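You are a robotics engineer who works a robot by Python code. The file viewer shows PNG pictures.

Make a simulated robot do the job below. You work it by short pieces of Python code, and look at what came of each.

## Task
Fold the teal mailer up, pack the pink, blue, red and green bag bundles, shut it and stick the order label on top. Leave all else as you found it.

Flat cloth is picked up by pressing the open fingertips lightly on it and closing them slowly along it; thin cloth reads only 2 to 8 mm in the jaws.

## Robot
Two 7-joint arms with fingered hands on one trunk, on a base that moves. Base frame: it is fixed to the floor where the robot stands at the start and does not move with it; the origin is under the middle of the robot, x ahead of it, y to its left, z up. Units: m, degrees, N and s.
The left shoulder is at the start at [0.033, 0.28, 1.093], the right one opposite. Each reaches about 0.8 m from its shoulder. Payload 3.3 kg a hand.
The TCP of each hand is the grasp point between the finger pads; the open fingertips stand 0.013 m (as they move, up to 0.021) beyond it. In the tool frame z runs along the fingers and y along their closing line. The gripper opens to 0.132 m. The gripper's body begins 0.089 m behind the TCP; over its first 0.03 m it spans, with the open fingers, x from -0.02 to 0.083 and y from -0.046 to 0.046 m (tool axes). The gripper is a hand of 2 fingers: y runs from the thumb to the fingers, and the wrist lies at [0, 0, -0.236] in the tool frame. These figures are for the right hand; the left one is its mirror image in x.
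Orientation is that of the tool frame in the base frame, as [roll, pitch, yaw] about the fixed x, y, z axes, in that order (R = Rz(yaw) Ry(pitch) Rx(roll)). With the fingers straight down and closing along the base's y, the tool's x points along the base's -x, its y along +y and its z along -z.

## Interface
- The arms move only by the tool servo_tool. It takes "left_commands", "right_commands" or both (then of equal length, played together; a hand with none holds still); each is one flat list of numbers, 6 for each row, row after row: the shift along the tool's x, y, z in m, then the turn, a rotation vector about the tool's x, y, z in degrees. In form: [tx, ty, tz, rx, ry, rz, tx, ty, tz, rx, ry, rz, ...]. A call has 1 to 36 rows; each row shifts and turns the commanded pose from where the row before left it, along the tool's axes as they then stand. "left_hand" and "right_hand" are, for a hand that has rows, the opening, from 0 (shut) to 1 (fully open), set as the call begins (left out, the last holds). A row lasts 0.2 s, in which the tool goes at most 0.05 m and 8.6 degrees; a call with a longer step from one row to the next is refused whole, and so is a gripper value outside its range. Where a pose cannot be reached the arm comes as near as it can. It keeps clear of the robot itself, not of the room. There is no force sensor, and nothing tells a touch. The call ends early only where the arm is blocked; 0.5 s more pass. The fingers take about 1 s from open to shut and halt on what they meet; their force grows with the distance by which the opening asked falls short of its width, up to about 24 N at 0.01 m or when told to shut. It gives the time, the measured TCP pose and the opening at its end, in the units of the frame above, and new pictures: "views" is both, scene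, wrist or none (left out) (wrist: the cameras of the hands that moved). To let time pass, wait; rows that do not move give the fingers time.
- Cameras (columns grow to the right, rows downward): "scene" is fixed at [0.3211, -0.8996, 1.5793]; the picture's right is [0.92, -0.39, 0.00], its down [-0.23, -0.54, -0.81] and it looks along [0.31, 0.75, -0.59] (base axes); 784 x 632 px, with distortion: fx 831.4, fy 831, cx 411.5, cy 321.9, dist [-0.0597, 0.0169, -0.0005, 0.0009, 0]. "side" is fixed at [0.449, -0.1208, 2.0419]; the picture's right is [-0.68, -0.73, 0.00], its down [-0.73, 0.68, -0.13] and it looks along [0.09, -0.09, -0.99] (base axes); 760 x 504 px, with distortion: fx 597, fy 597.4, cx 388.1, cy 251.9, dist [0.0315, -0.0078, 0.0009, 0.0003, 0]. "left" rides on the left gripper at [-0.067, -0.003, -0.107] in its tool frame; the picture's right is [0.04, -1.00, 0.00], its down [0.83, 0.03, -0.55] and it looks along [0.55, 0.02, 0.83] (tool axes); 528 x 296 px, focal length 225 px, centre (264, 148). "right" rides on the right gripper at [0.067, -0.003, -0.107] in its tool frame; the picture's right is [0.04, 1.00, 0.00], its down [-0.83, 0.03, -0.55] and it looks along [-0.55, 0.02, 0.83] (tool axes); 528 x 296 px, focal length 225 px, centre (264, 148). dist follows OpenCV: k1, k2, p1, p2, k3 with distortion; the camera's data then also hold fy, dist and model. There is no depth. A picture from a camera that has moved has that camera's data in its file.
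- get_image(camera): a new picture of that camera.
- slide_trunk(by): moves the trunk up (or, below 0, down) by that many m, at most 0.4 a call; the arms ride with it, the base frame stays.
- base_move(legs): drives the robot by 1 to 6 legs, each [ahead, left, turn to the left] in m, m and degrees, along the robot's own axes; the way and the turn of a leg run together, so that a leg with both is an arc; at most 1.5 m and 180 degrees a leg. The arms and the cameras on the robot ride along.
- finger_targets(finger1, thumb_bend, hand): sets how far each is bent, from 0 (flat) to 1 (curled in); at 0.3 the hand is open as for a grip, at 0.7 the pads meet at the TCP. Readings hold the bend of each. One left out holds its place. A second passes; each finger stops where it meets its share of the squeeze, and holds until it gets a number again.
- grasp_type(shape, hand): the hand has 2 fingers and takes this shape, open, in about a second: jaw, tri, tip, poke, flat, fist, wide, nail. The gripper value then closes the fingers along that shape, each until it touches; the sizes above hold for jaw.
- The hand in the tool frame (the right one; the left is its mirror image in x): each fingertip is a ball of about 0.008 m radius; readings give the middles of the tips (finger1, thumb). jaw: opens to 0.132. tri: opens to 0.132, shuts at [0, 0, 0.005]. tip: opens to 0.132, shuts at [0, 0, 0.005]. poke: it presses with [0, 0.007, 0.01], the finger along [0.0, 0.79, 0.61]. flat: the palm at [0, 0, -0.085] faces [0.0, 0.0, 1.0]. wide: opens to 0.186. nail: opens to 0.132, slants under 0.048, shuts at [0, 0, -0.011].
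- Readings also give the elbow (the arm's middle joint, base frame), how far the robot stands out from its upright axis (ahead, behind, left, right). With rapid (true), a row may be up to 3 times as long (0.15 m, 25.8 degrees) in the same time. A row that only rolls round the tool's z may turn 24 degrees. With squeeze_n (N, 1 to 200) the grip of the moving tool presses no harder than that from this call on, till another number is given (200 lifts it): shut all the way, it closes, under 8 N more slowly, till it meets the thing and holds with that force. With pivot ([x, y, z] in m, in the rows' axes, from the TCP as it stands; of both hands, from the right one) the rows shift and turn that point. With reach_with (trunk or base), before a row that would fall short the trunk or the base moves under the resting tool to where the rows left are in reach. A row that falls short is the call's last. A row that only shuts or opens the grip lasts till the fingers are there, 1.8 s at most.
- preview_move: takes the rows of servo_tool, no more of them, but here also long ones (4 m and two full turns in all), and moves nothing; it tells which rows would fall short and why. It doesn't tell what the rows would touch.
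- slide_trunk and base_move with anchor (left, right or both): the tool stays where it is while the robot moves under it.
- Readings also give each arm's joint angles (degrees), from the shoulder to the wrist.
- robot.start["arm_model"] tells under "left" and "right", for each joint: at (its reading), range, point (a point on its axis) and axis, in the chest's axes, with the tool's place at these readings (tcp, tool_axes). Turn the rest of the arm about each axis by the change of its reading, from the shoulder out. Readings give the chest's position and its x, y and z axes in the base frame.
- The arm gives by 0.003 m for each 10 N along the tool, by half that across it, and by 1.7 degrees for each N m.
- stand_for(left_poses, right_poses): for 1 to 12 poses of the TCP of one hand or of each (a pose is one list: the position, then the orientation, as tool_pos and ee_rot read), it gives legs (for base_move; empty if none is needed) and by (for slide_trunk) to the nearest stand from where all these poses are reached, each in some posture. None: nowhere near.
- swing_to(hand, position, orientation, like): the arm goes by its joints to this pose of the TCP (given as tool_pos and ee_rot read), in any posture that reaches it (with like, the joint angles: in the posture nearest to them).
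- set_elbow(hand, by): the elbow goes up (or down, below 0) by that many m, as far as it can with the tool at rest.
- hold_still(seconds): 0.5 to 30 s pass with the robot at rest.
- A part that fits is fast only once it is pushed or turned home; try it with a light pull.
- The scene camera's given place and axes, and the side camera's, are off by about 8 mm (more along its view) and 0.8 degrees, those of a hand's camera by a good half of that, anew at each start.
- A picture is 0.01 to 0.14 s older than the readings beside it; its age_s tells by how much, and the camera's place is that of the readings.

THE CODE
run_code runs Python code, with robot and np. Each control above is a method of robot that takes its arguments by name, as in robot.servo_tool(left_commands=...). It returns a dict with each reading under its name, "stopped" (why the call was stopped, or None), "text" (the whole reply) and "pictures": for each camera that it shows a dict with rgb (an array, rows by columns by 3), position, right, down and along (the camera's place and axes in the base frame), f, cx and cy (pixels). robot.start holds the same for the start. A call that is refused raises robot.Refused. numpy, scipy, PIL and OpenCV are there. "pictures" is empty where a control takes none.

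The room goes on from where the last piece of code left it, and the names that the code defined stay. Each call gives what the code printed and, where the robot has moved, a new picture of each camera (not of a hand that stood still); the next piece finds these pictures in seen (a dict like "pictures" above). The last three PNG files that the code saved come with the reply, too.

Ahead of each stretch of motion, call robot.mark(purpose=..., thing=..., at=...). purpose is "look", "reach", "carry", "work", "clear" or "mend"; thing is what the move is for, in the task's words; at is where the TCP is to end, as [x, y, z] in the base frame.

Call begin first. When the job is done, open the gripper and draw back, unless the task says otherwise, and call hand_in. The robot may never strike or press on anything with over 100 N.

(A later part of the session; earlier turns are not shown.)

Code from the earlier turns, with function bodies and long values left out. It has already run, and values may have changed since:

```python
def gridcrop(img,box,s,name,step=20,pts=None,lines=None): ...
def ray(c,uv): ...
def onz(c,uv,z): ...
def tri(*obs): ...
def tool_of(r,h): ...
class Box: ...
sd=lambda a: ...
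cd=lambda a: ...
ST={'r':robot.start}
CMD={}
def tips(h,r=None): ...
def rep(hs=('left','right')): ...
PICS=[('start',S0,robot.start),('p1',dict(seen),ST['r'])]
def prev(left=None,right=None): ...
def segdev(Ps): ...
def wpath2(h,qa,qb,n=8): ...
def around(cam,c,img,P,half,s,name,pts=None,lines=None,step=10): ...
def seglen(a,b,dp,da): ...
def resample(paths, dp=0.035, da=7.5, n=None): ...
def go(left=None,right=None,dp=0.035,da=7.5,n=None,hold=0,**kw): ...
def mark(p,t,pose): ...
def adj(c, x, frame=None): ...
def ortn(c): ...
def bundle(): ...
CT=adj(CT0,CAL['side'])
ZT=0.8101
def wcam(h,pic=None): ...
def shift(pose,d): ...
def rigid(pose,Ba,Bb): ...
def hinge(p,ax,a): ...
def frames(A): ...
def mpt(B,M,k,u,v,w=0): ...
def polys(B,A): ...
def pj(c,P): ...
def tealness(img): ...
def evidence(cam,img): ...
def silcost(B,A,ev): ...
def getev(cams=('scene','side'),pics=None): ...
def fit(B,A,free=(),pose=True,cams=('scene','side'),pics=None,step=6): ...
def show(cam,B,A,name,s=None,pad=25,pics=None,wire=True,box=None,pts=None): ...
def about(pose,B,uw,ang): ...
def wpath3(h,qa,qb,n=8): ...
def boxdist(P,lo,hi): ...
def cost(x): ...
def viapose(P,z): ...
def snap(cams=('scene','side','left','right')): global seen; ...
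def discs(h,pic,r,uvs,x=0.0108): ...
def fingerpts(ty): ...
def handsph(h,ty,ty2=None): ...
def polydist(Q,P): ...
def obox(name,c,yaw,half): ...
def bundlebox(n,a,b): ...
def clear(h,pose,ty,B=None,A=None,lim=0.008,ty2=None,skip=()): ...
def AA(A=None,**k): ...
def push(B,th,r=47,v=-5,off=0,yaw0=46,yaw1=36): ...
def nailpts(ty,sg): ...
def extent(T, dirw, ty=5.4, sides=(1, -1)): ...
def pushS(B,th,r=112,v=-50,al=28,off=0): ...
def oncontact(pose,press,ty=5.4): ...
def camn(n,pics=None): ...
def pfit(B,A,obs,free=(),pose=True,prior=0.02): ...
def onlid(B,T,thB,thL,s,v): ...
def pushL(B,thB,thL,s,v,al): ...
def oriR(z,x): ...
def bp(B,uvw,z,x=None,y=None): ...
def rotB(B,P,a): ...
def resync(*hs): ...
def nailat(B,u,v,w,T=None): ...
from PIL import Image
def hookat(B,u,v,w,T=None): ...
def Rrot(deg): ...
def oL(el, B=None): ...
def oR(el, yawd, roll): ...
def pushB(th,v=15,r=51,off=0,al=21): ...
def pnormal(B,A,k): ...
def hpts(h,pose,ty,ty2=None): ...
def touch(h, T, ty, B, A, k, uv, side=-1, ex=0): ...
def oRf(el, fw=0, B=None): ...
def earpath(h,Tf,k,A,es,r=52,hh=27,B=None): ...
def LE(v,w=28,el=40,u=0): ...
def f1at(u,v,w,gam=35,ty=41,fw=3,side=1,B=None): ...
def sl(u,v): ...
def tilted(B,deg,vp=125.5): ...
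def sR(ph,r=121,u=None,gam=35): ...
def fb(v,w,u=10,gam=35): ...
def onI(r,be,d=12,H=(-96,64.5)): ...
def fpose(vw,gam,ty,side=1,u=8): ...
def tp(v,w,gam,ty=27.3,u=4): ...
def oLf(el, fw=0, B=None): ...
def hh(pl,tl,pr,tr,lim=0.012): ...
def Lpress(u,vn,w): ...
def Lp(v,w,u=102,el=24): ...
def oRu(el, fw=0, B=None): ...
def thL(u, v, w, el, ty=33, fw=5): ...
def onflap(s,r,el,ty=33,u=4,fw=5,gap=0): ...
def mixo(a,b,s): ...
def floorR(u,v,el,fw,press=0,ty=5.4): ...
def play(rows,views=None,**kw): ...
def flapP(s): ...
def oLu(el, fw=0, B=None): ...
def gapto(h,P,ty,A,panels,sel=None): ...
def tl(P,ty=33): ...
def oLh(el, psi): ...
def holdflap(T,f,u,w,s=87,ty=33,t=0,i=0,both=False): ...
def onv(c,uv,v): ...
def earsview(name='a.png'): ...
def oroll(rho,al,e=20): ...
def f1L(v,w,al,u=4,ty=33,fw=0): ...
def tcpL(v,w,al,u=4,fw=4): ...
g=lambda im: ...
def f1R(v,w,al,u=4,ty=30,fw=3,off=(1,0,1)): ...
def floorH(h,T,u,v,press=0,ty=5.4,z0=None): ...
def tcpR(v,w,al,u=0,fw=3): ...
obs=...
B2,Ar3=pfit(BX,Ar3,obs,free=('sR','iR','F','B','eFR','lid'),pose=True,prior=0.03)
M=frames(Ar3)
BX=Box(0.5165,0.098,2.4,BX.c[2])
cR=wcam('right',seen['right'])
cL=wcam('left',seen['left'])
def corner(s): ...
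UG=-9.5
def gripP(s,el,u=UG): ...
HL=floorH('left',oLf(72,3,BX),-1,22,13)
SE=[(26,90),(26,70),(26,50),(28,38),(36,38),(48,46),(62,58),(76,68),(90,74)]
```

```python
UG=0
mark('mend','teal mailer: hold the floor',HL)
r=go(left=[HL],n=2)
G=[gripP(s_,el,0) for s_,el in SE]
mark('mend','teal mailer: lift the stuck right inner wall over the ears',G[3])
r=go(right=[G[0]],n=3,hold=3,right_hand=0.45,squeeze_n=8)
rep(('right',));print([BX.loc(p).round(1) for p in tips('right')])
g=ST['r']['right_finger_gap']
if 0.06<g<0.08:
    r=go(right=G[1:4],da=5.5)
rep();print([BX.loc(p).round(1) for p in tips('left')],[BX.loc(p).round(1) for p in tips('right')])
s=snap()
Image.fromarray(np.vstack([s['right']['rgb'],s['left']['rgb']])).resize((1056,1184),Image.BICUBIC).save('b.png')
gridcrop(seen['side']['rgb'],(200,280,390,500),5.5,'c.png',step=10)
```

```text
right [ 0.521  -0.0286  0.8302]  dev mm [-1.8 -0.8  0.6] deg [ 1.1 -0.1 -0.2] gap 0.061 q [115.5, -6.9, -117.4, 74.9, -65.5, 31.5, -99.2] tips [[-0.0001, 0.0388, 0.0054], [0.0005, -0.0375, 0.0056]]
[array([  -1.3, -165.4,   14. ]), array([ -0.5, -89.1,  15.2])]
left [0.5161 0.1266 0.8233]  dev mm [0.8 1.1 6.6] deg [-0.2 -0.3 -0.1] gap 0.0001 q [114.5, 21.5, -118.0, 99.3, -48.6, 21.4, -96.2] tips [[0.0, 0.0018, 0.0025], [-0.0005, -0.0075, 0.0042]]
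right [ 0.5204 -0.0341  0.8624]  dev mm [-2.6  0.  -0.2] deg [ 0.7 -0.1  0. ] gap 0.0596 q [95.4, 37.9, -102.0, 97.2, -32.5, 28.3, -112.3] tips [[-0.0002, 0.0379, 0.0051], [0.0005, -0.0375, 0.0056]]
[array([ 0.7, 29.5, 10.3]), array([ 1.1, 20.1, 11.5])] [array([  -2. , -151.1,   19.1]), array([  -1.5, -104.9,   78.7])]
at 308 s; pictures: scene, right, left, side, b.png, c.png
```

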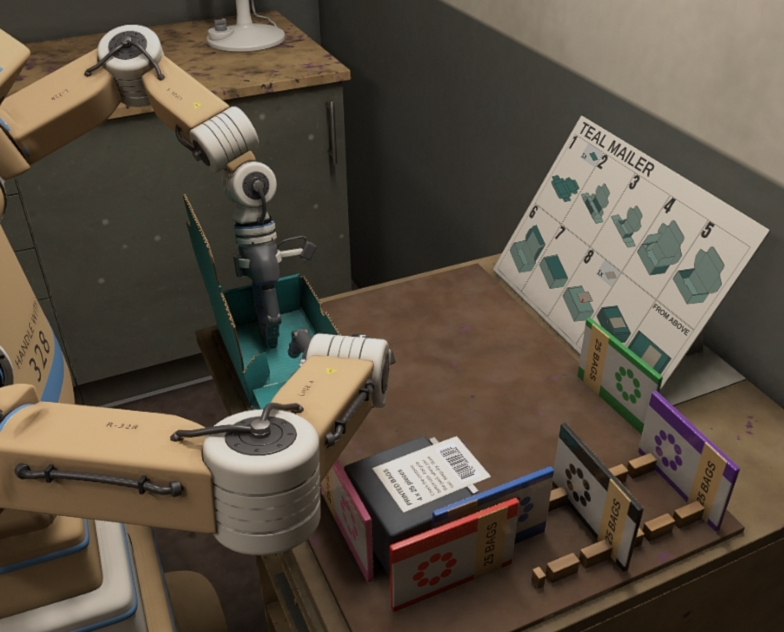

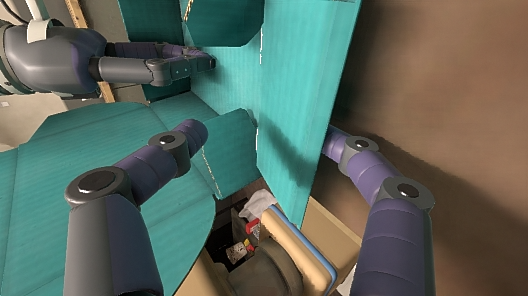

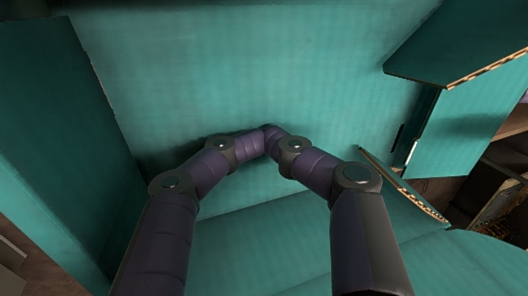

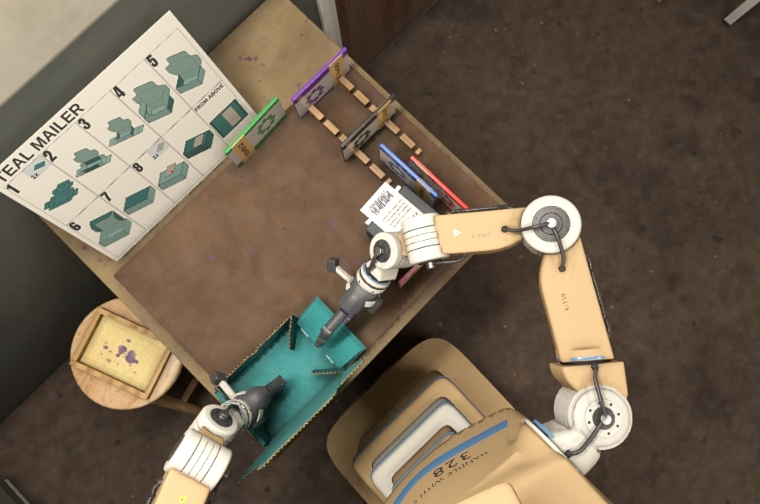

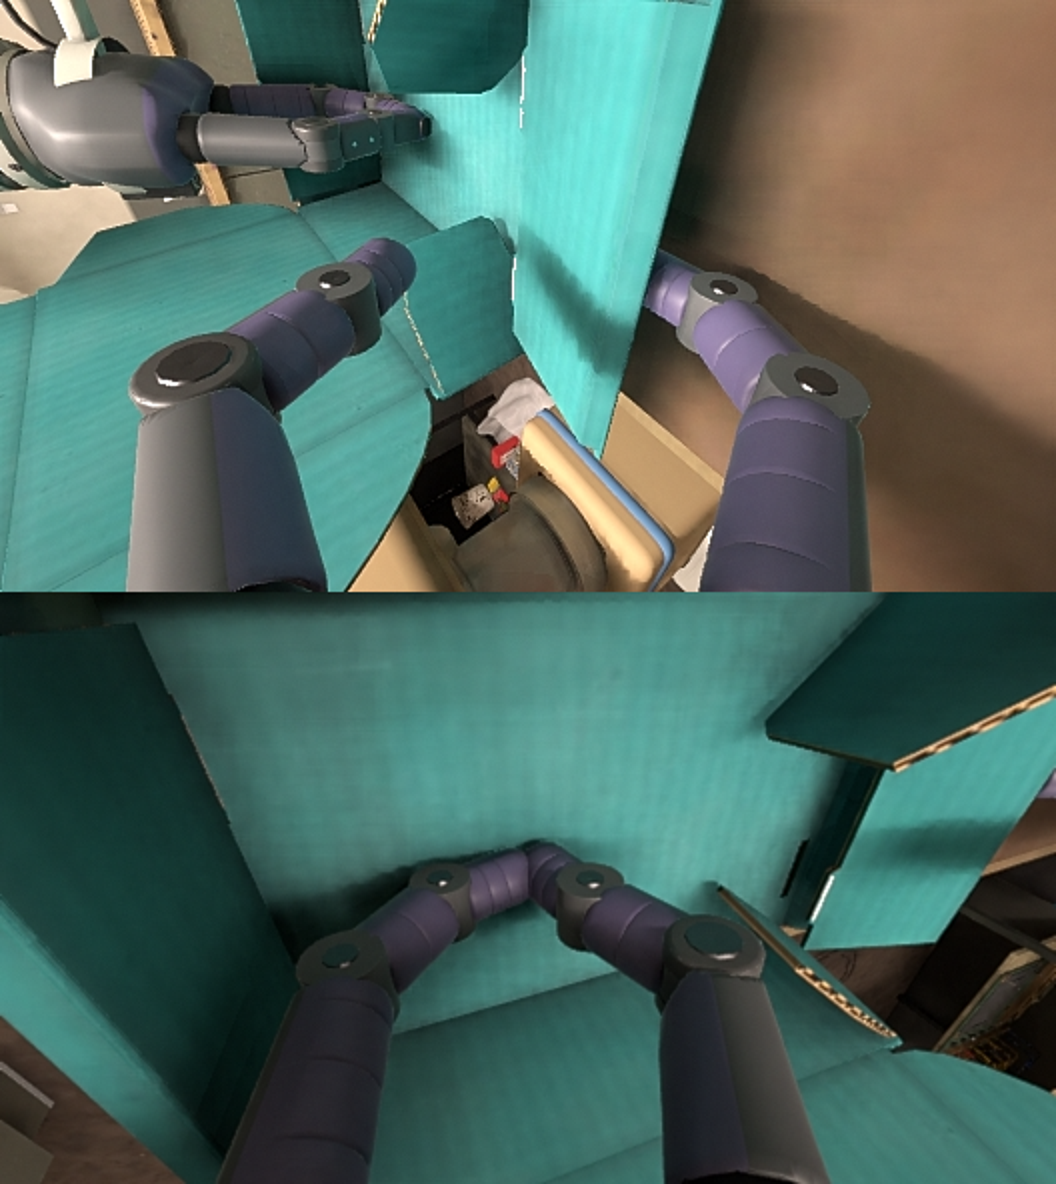

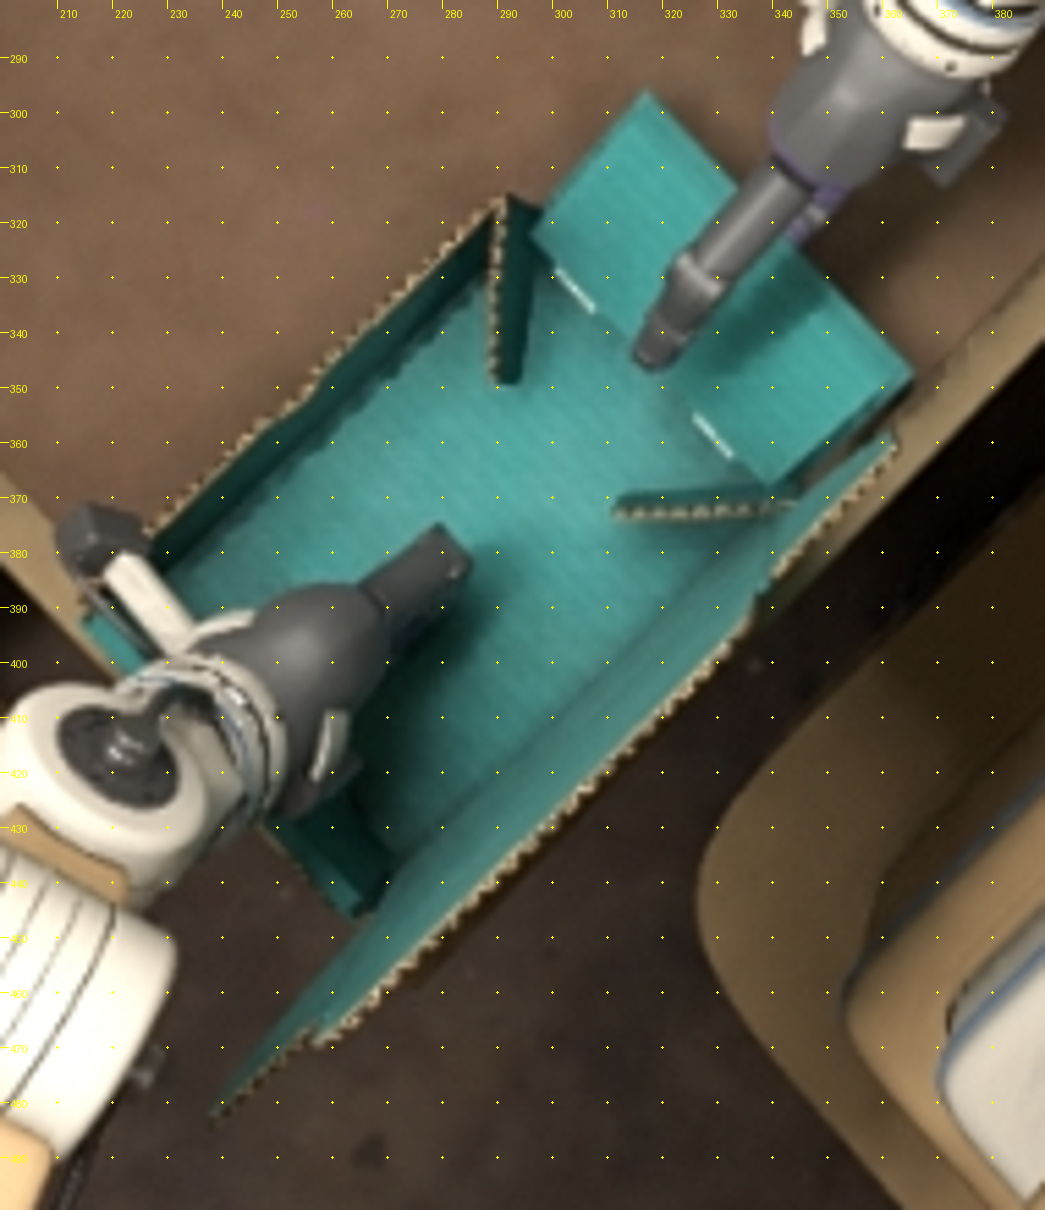

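```python
gridcrop(seen['right']['rgb'],(180,0,380,240),5.5,'a.png',step=10)
gridcrop(seen['left']['rgb'],(350,40,528,240),6.5,'b.png',step=10)
gridcrop(seen['side']['rgb'],(280,285,375,385),12,'c.png',step=10)
```

```text
at 308 s; pictures: a.png, b.png, c.png
```

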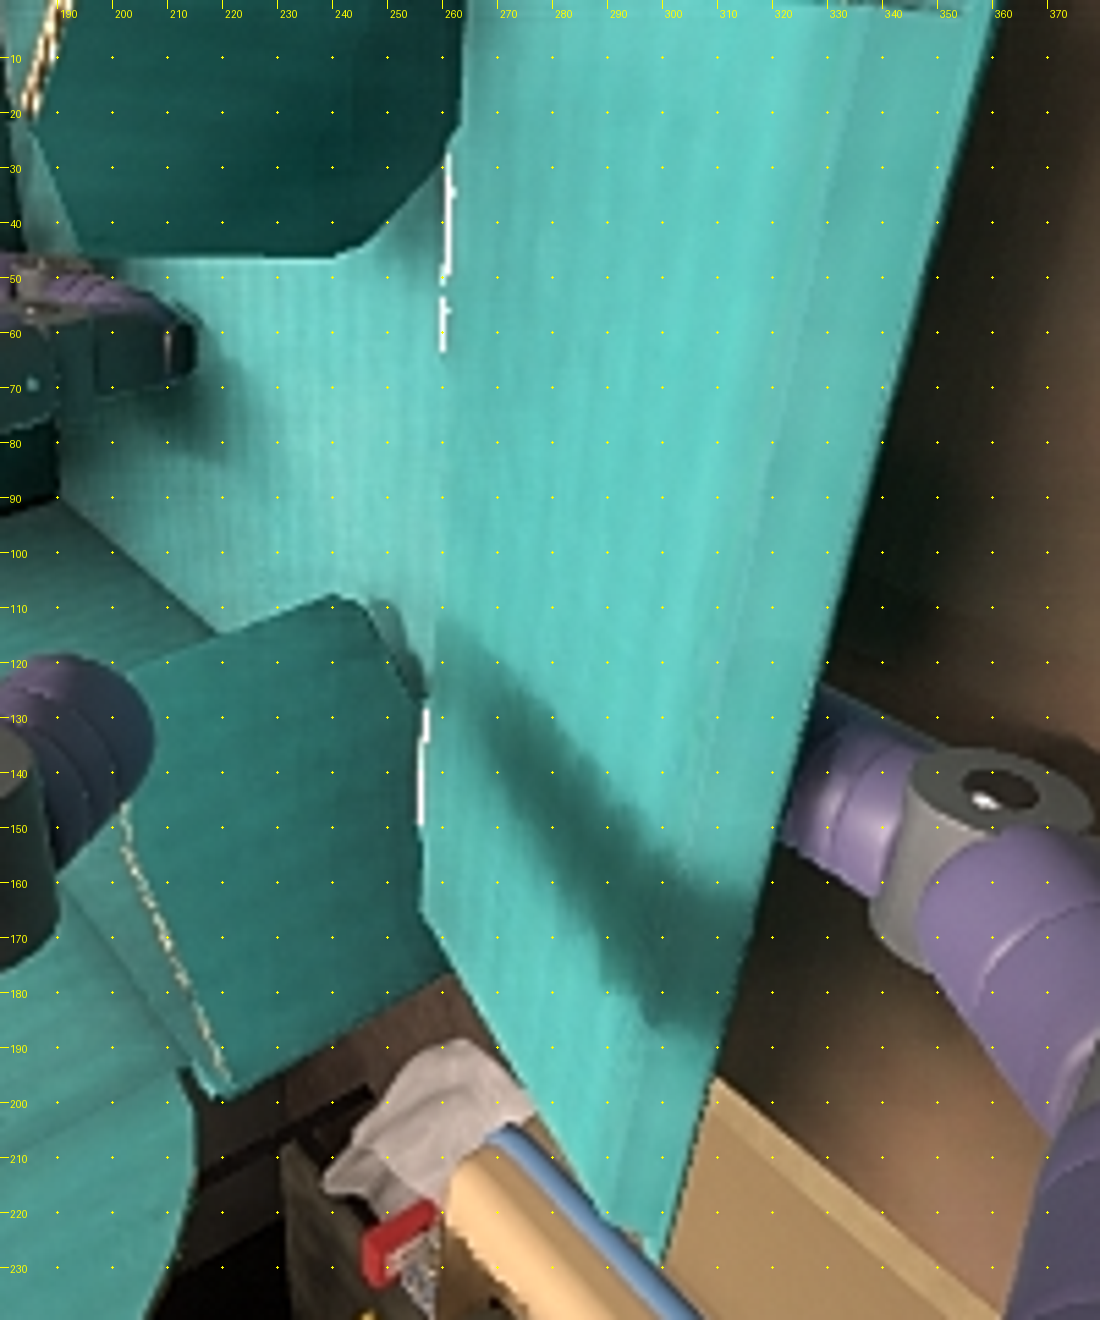

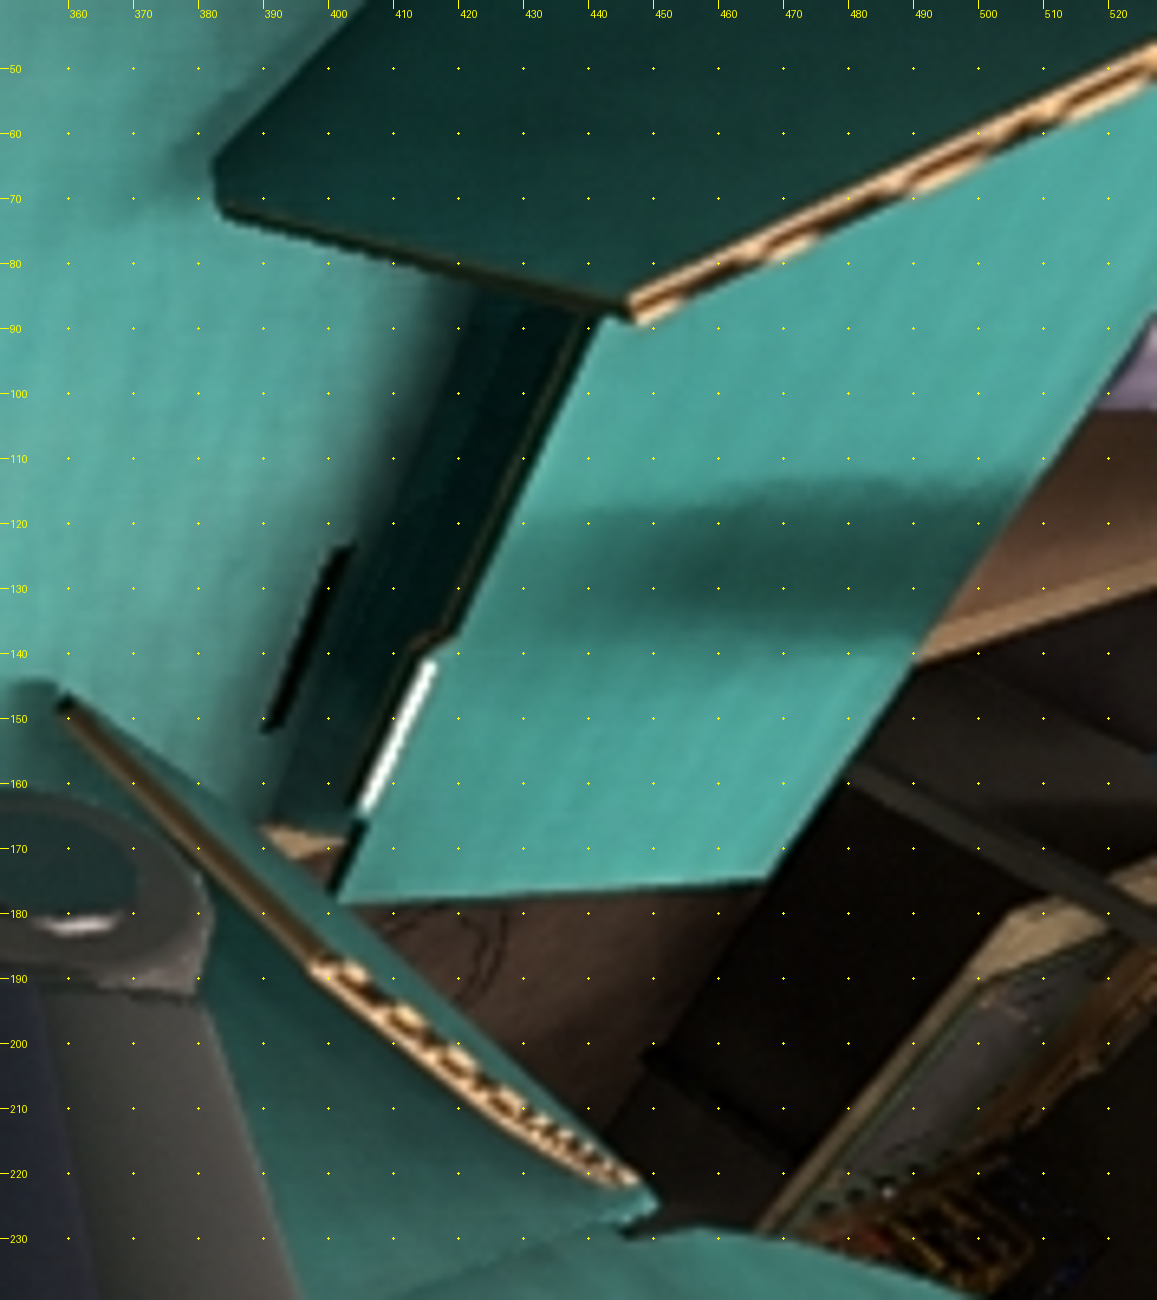

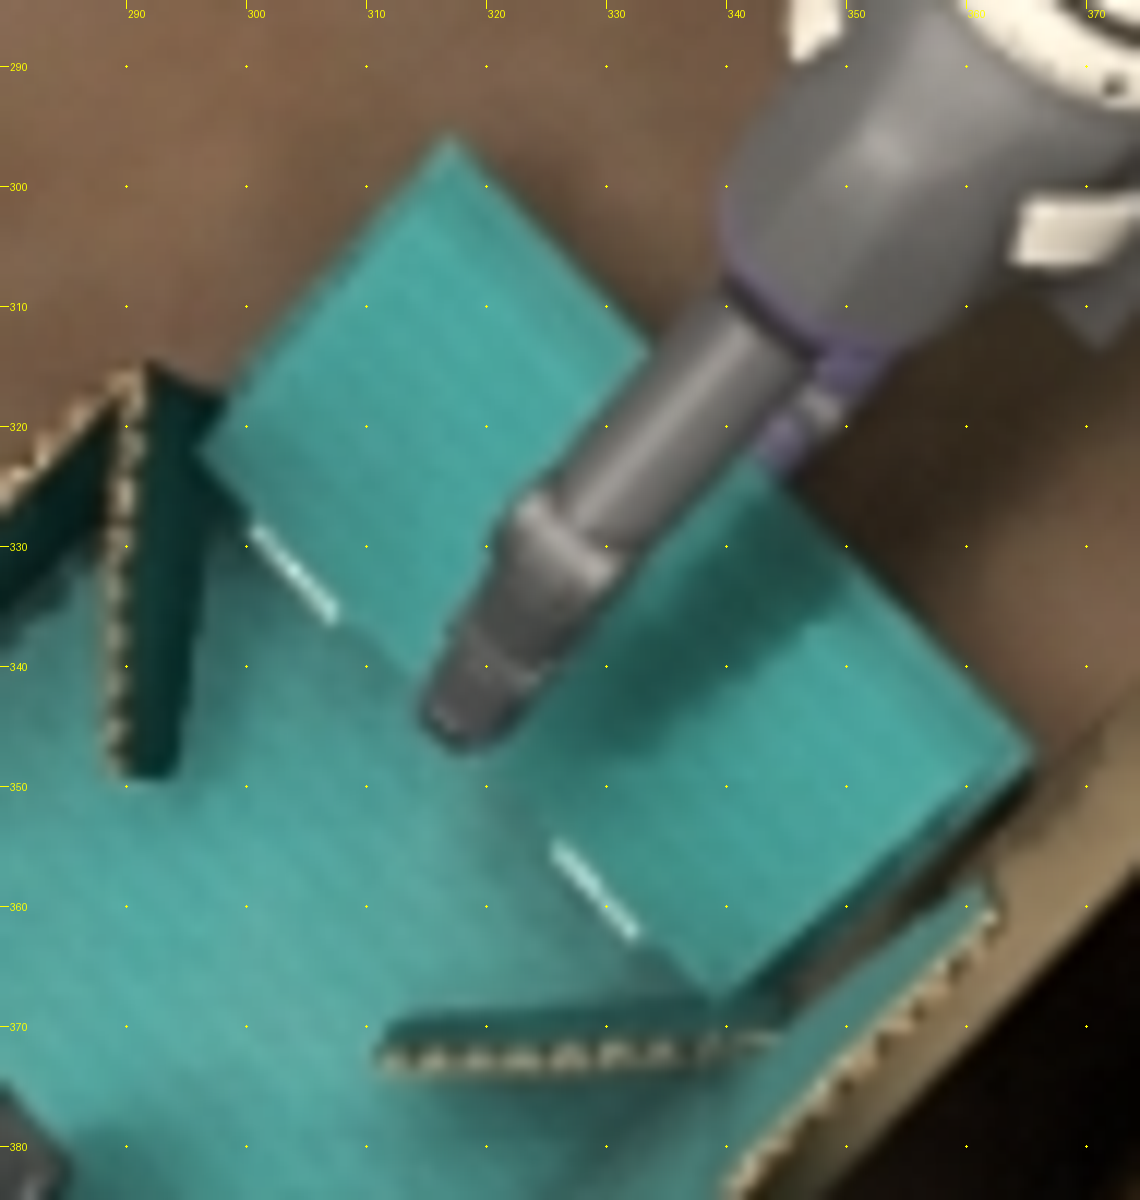

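```python
import inspect
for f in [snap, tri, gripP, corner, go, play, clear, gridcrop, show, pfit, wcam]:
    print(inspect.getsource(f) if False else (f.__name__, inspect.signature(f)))
print(Ar3)
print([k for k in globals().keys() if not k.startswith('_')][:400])
```

```text
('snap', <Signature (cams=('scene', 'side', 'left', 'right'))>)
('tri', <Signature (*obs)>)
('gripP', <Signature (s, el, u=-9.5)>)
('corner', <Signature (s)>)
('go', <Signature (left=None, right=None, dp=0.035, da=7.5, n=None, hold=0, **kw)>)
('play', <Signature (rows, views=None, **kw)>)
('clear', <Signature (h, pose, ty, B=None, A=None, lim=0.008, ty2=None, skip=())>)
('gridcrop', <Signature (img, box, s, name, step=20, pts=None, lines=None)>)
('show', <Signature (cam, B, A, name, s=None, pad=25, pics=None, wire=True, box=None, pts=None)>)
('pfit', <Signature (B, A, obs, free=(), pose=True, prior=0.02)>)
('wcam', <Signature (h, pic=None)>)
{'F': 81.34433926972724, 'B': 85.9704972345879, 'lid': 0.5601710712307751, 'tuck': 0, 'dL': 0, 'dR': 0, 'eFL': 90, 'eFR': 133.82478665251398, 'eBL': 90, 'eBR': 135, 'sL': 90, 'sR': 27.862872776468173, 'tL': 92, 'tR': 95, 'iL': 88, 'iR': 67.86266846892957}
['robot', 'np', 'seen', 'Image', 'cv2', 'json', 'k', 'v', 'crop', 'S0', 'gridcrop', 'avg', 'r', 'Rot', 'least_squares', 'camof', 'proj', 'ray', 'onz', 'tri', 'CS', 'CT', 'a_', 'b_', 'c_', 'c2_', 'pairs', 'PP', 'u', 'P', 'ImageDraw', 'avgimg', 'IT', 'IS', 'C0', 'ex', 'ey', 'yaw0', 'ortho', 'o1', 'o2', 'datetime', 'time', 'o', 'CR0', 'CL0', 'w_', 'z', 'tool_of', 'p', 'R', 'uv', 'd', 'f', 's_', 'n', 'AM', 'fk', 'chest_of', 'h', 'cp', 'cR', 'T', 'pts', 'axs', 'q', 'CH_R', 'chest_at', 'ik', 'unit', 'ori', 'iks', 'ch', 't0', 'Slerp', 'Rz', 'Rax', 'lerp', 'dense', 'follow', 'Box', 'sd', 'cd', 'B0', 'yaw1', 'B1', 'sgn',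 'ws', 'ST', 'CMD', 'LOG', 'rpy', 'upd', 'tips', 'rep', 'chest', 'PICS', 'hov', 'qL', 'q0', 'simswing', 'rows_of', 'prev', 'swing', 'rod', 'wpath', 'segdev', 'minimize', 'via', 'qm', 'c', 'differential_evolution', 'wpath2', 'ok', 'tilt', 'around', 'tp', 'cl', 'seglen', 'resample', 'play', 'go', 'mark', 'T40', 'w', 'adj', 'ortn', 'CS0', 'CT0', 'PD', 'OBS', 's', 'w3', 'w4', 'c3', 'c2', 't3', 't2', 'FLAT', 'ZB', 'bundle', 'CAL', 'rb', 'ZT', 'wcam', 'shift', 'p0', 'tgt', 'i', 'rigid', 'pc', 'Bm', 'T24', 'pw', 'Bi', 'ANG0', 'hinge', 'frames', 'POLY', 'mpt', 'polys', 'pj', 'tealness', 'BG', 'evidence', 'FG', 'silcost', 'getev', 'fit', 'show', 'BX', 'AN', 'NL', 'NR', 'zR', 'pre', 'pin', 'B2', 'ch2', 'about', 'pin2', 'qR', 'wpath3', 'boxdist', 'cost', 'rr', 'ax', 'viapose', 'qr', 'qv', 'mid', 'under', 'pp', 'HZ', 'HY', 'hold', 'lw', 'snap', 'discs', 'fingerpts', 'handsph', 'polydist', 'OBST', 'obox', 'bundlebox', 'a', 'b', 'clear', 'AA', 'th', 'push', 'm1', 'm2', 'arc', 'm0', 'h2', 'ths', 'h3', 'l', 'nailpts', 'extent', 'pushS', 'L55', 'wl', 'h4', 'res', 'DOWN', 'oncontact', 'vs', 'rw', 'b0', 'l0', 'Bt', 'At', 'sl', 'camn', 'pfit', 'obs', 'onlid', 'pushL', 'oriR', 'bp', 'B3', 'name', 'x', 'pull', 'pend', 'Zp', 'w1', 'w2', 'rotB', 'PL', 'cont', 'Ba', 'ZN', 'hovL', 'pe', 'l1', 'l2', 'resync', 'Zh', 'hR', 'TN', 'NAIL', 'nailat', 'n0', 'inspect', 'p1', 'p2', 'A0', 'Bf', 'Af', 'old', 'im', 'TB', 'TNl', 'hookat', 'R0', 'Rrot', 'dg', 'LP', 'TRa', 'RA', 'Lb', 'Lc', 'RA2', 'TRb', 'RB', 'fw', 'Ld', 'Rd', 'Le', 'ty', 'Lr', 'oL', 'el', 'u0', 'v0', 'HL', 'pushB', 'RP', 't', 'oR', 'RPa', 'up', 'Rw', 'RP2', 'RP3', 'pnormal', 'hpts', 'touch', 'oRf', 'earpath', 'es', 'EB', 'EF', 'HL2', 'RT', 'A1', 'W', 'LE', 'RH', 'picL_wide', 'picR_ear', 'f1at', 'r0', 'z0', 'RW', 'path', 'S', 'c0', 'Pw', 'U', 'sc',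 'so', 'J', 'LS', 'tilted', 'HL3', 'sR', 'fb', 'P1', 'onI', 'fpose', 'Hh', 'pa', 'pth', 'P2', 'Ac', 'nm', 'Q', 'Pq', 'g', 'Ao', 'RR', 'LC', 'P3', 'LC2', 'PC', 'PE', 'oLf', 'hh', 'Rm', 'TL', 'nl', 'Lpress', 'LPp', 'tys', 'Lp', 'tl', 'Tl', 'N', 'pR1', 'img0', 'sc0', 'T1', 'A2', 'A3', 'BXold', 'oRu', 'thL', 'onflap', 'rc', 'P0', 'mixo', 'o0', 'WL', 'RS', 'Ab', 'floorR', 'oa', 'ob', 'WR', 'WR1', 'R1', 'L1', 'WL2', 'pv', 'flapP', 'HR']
at 308 s; pictures: none, as the robot has not moved
```

```python
pics=snap()
print(type(pics), pics.keys() if hasattr(pics,'keys') else None)
CRc=wcam('right'); CLc=wcam('left')
P_={'stripeF':[(CRc,(257,128.5)),(CLc,(415.7,141.5)),(CT,(325.7,355))],
'stripeB':[(CRc,(256,149.5)),(CLc,(405.3,163.5)),(CT,(332.5,362.5))],
'innerB':[(CRc,(256.5,166)),(CLc,(401.3,178.5)),(CT,(339.3,368))],
'outerB':[(CRc,(299.5,230)),(CLc,(467,175.5)),(CT,(365.7,347))]}
for k_,o_ in P_.items():
    try:
        r_=tri(*o_)
        print(k_, r_)
    except Exception as e: print(k_, e)
Image.fromarray(PICS['right']['rgb']).resize((1584,888),Image.LANCZOS).save('r.png')
Image.fromarray(PICS['left']['rgb']).resize((1584,888),Image.LANCZOS).save('l.png')
gridcrop(PICS['scene']['rgb'],(60,120,460,440),3,'s.png')
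```

```text
<class 'dict'> dict_keys(['scene', 'right', 'left', 'side'])
stripeF (array([0.4953, 0.0087, 0.8319]), np.float64(0.0011080671682014284))
stripeB (array([0.4745, 0.0084, 0.8319]), np.float64(0.0012199492293802074))
innerB (array([0.4575, 0.0055, 0.8323]), np.float64(0.0009449982566746726))
outerB (array([ 0.4512, -0.0611,  0.8426]), np.float64(0.0016983277424670532))
Traceback (most recent call last):
  File "code183", line 13, in <module>
    Image.fromarray(PICS['right']['rgb']).resize((1584,888),Image.LANCZOS).save('r.png')
                    ~~~~^^^^^^^^^
TypeError: list indices must be integers or slices, not str
at 308 s; pictures: none, as the robot has not moved
```

```python
for k_,o_ in P_.items():
    print(k_, (BX.loc(tri(*o_)[0])*1000).round(1))
Image.fromarray(pics['right']['rgb']).resize((1584,888),Image.LANCZOS).save('r.png')
Image.fromarray(pics['left']['rgb']).resize((1584,888),Image.LANCZOS).save('l.png')
gridcrop(pics['scene']['rgb'],(60,120,460,440),3,'s.png')
```

```text
stripeF [-24915.3 -88331.8  21763.5]
stripeB [-45712.3 -87727.5  21754.8]
innerB [-62772.  -89921.6  22154. ]
outerB [ -71948.3 -156230.1   32501.7]
at 308 s; pictures: r.png, l.png, s.png
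```

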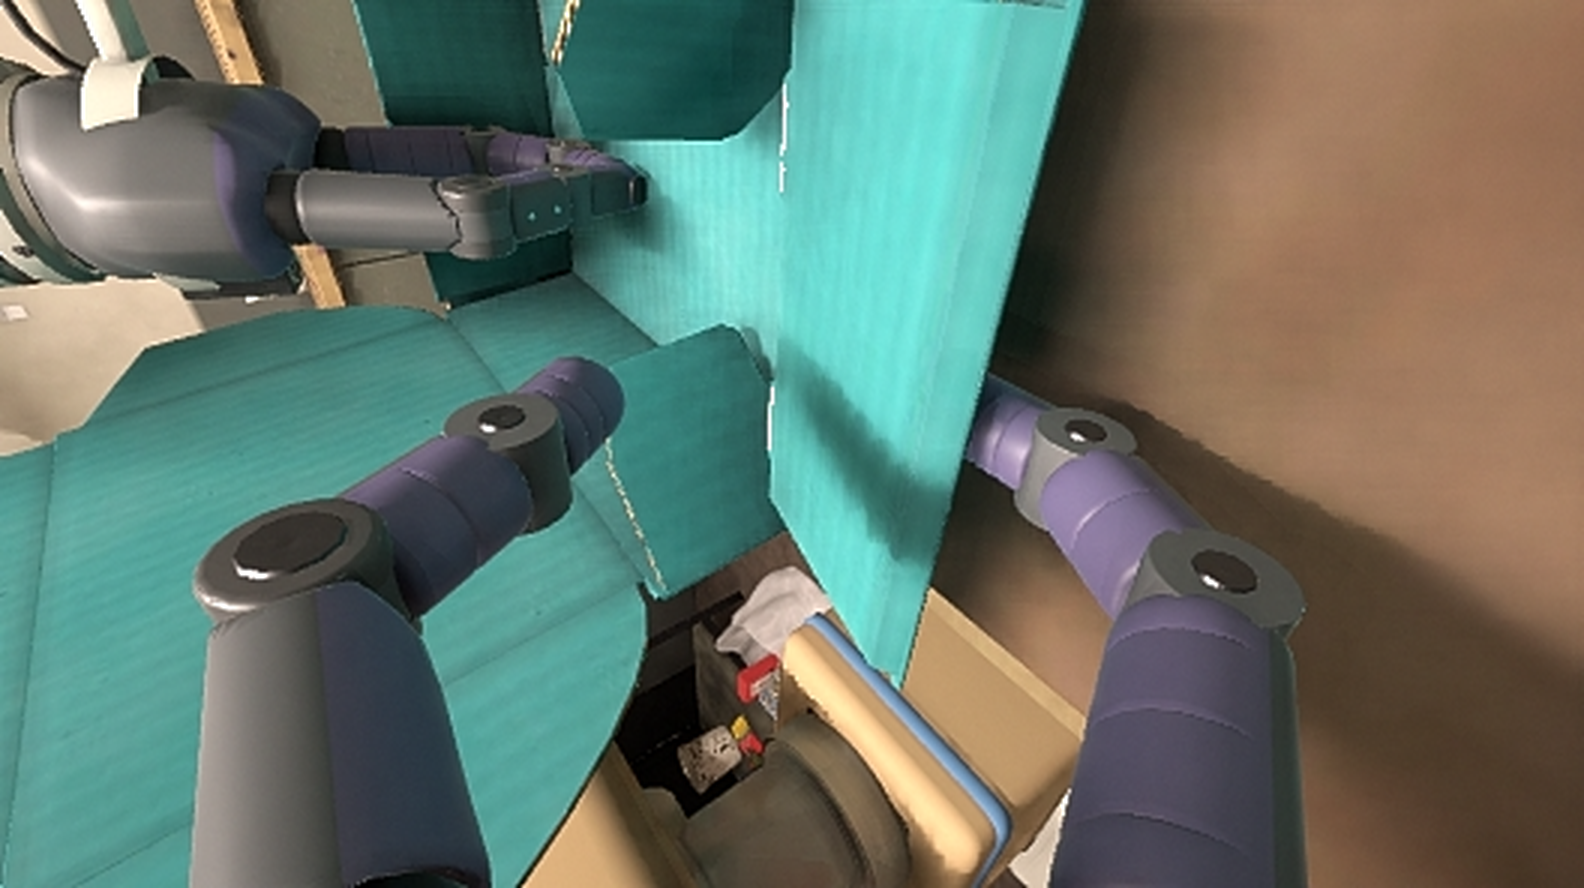

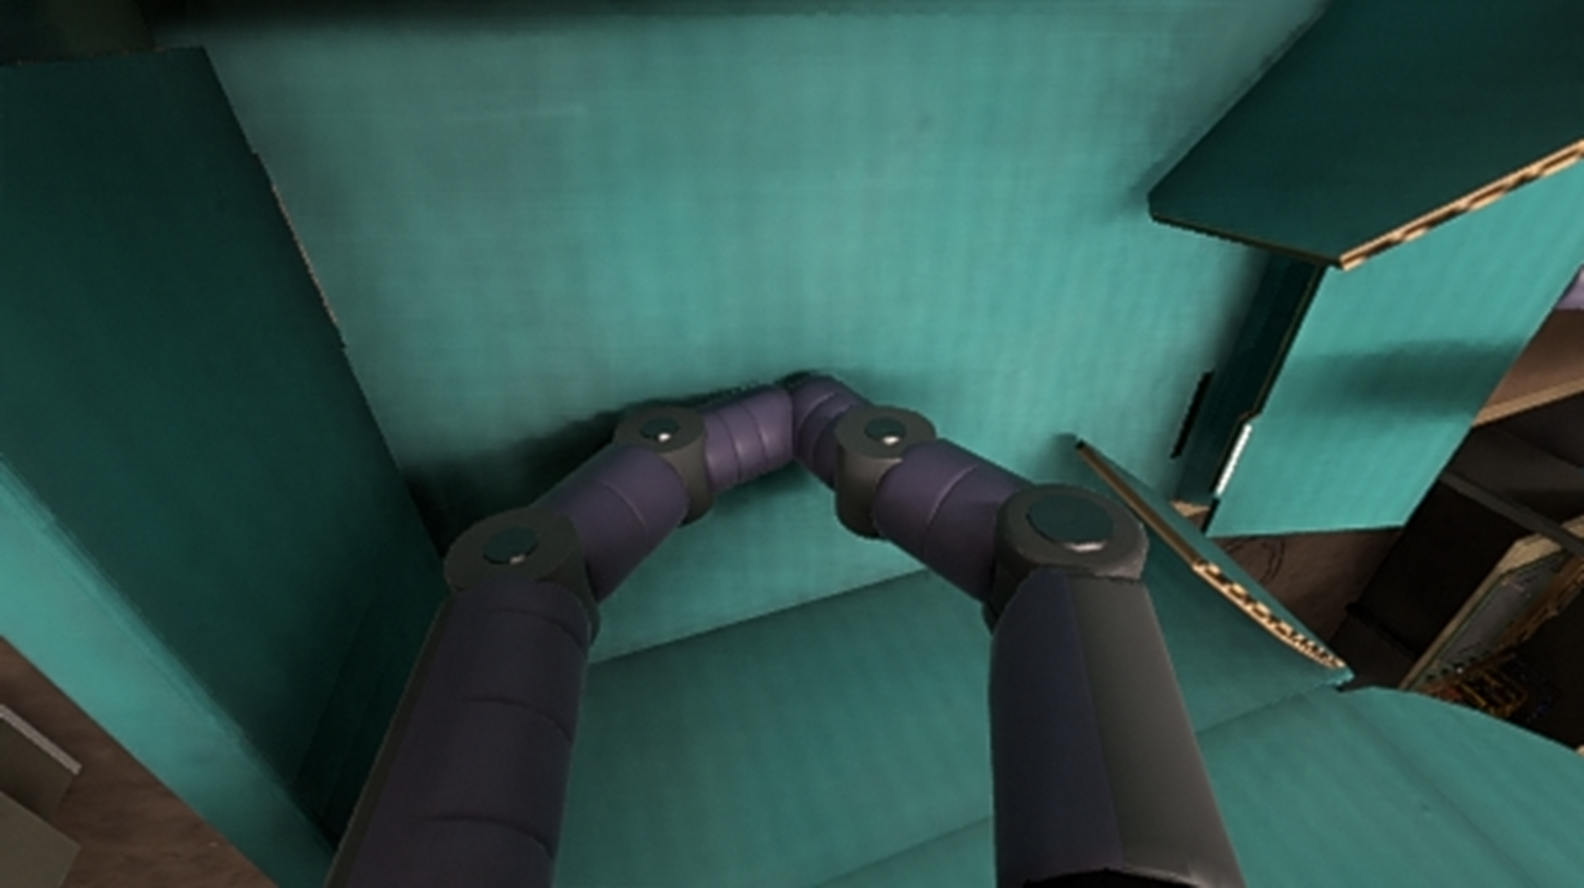

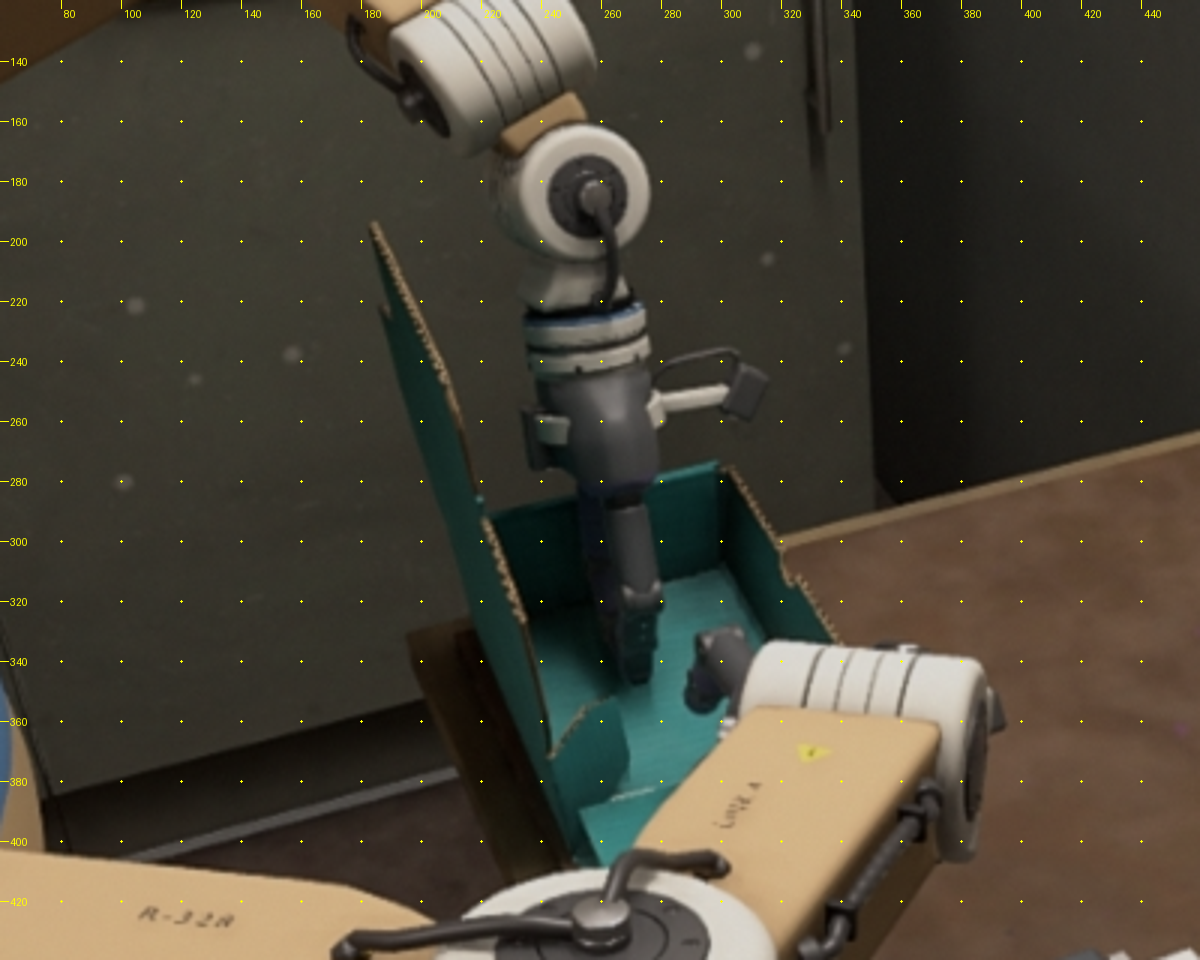

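```python
np.set_printoptions(suppress=True,linewidth=160)
for ty_ in (0.0054,0.02,0.038,0.05,0.075):
    try: print(ty_, np.round(np.array(fingerpts(ty_)),4).tolist())
    except Exception as e: print(e)
print(gripP(28,38,0)); print(CMD)
print(tips('right'))
# finger joints from right picture
pR_=pics['right']
print({k:(np.round(v,4) if k!='rgb' else None) for k,v in pR_.items() if k in('position','right','down','along','f','cx','cy')})
```

```text
0.0054 [[28.0, -90.0], [35.0, -41.0], [17.0, -18.0], [0.0054, 4.5]]
0.02 [[28.0, -90.0], [35.0, -41.0], [17.0, -18.0], [0.02, 4.5]]
0.038 [[28.0, -90.0], [35.0, -41.0], [17.0, -18.0], [0.038, 4.5]]
0.05 [[28.0, -90.0], [35.0, -41.0], [17.0, -18.0], [0.05, 4.5]]
0.075 [[28.0, -90.0], [35.0, -41.0], [17.0, -18.0], [0.075, 4.5]]
(array([ 0.523 , -0.0341,  0.8626]), array([[ 0.996 ,  0.0258, -0.0852],
       [ 0.083 , -0.6151,  0.784 ],
       [-0.0322, -0.788 , -0.6148]]))
{'left': (array([0.5153, 0.1255, 0.8167]), array([[-0.9984, -0.0398, -0.0394],
       [-0.0257,  0.9502, -0.3105],
       [ 0.0498, -0.309 , -0.9498]])), 'right': (array([ 0.523 , -0.0341,  0.8626]), array([[ 0.996 ,  0.0258, -0.0852],
       [ 0.083 , -0.6151,  0.784 ],
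       [-0.0322, -0.788 , -0.6148]]))}
[[ 0.5208 -0.053   0.8292]
 [ 0.5194 -0.0069  0.8888]]
{'position': array([ 0.5971, -0.1105,  0.9283]), 'right': array([ 0.0676, -0.6033, -0.7946]), 'down': array([-0.7816, -0.527 ,  0.3337]), 'along': array([-0.62  ,  0.5986, -0.5072]), 'f': np.float64(225.1), 'cx': np.float64(264.0), 'cy': np.float64(148.0)}
at 308 s; pictures: none, as the robot has not moved
```

```python
Pm,Tm=tool_of(ST['r'],'right')
def ontool(c,uv,P,T,x):
    d=T.T@ray(c,uv);o=T.T@(c['pos']-P);t=(x-o[0])/d[0];return (o+t*d)*1000
for nm_,uv,x in (('thPIP',(290/3,548/3),0.013),('thDIP',(502/3,415/3),0.011),('f1PIP',(1226/3,573/3),0.013),('f1DIP',(1085/3,432/3),0.011),('thtip',(580/3,395/3),0.0)):
    print(nm_,ontool(CRc,uv,Pm,Tm,x).round(1))
gridcrop(pics['left']['rgb'],(340,40,528,240),6,'l.png',step=10)
gridcrop(pics['right']['rgb'],(160,0,340,240),5,'r.png',step=10)
gridcrop(pics['side']['rgb'],(230,250,420,440),6,'t.png',step=10)
```

```text
thPIP [ 13.  -57.3 -49.2]
thDIP [ 11.  -45.4 -15.8]
f1PIP [ 13.   51.1 -49.6]
f1DIP [ 11.   47.9 -15.3]
thtip [  0.  -41.1  10.6]
at 308 s; pictures: l.png, r.png, t.png
```

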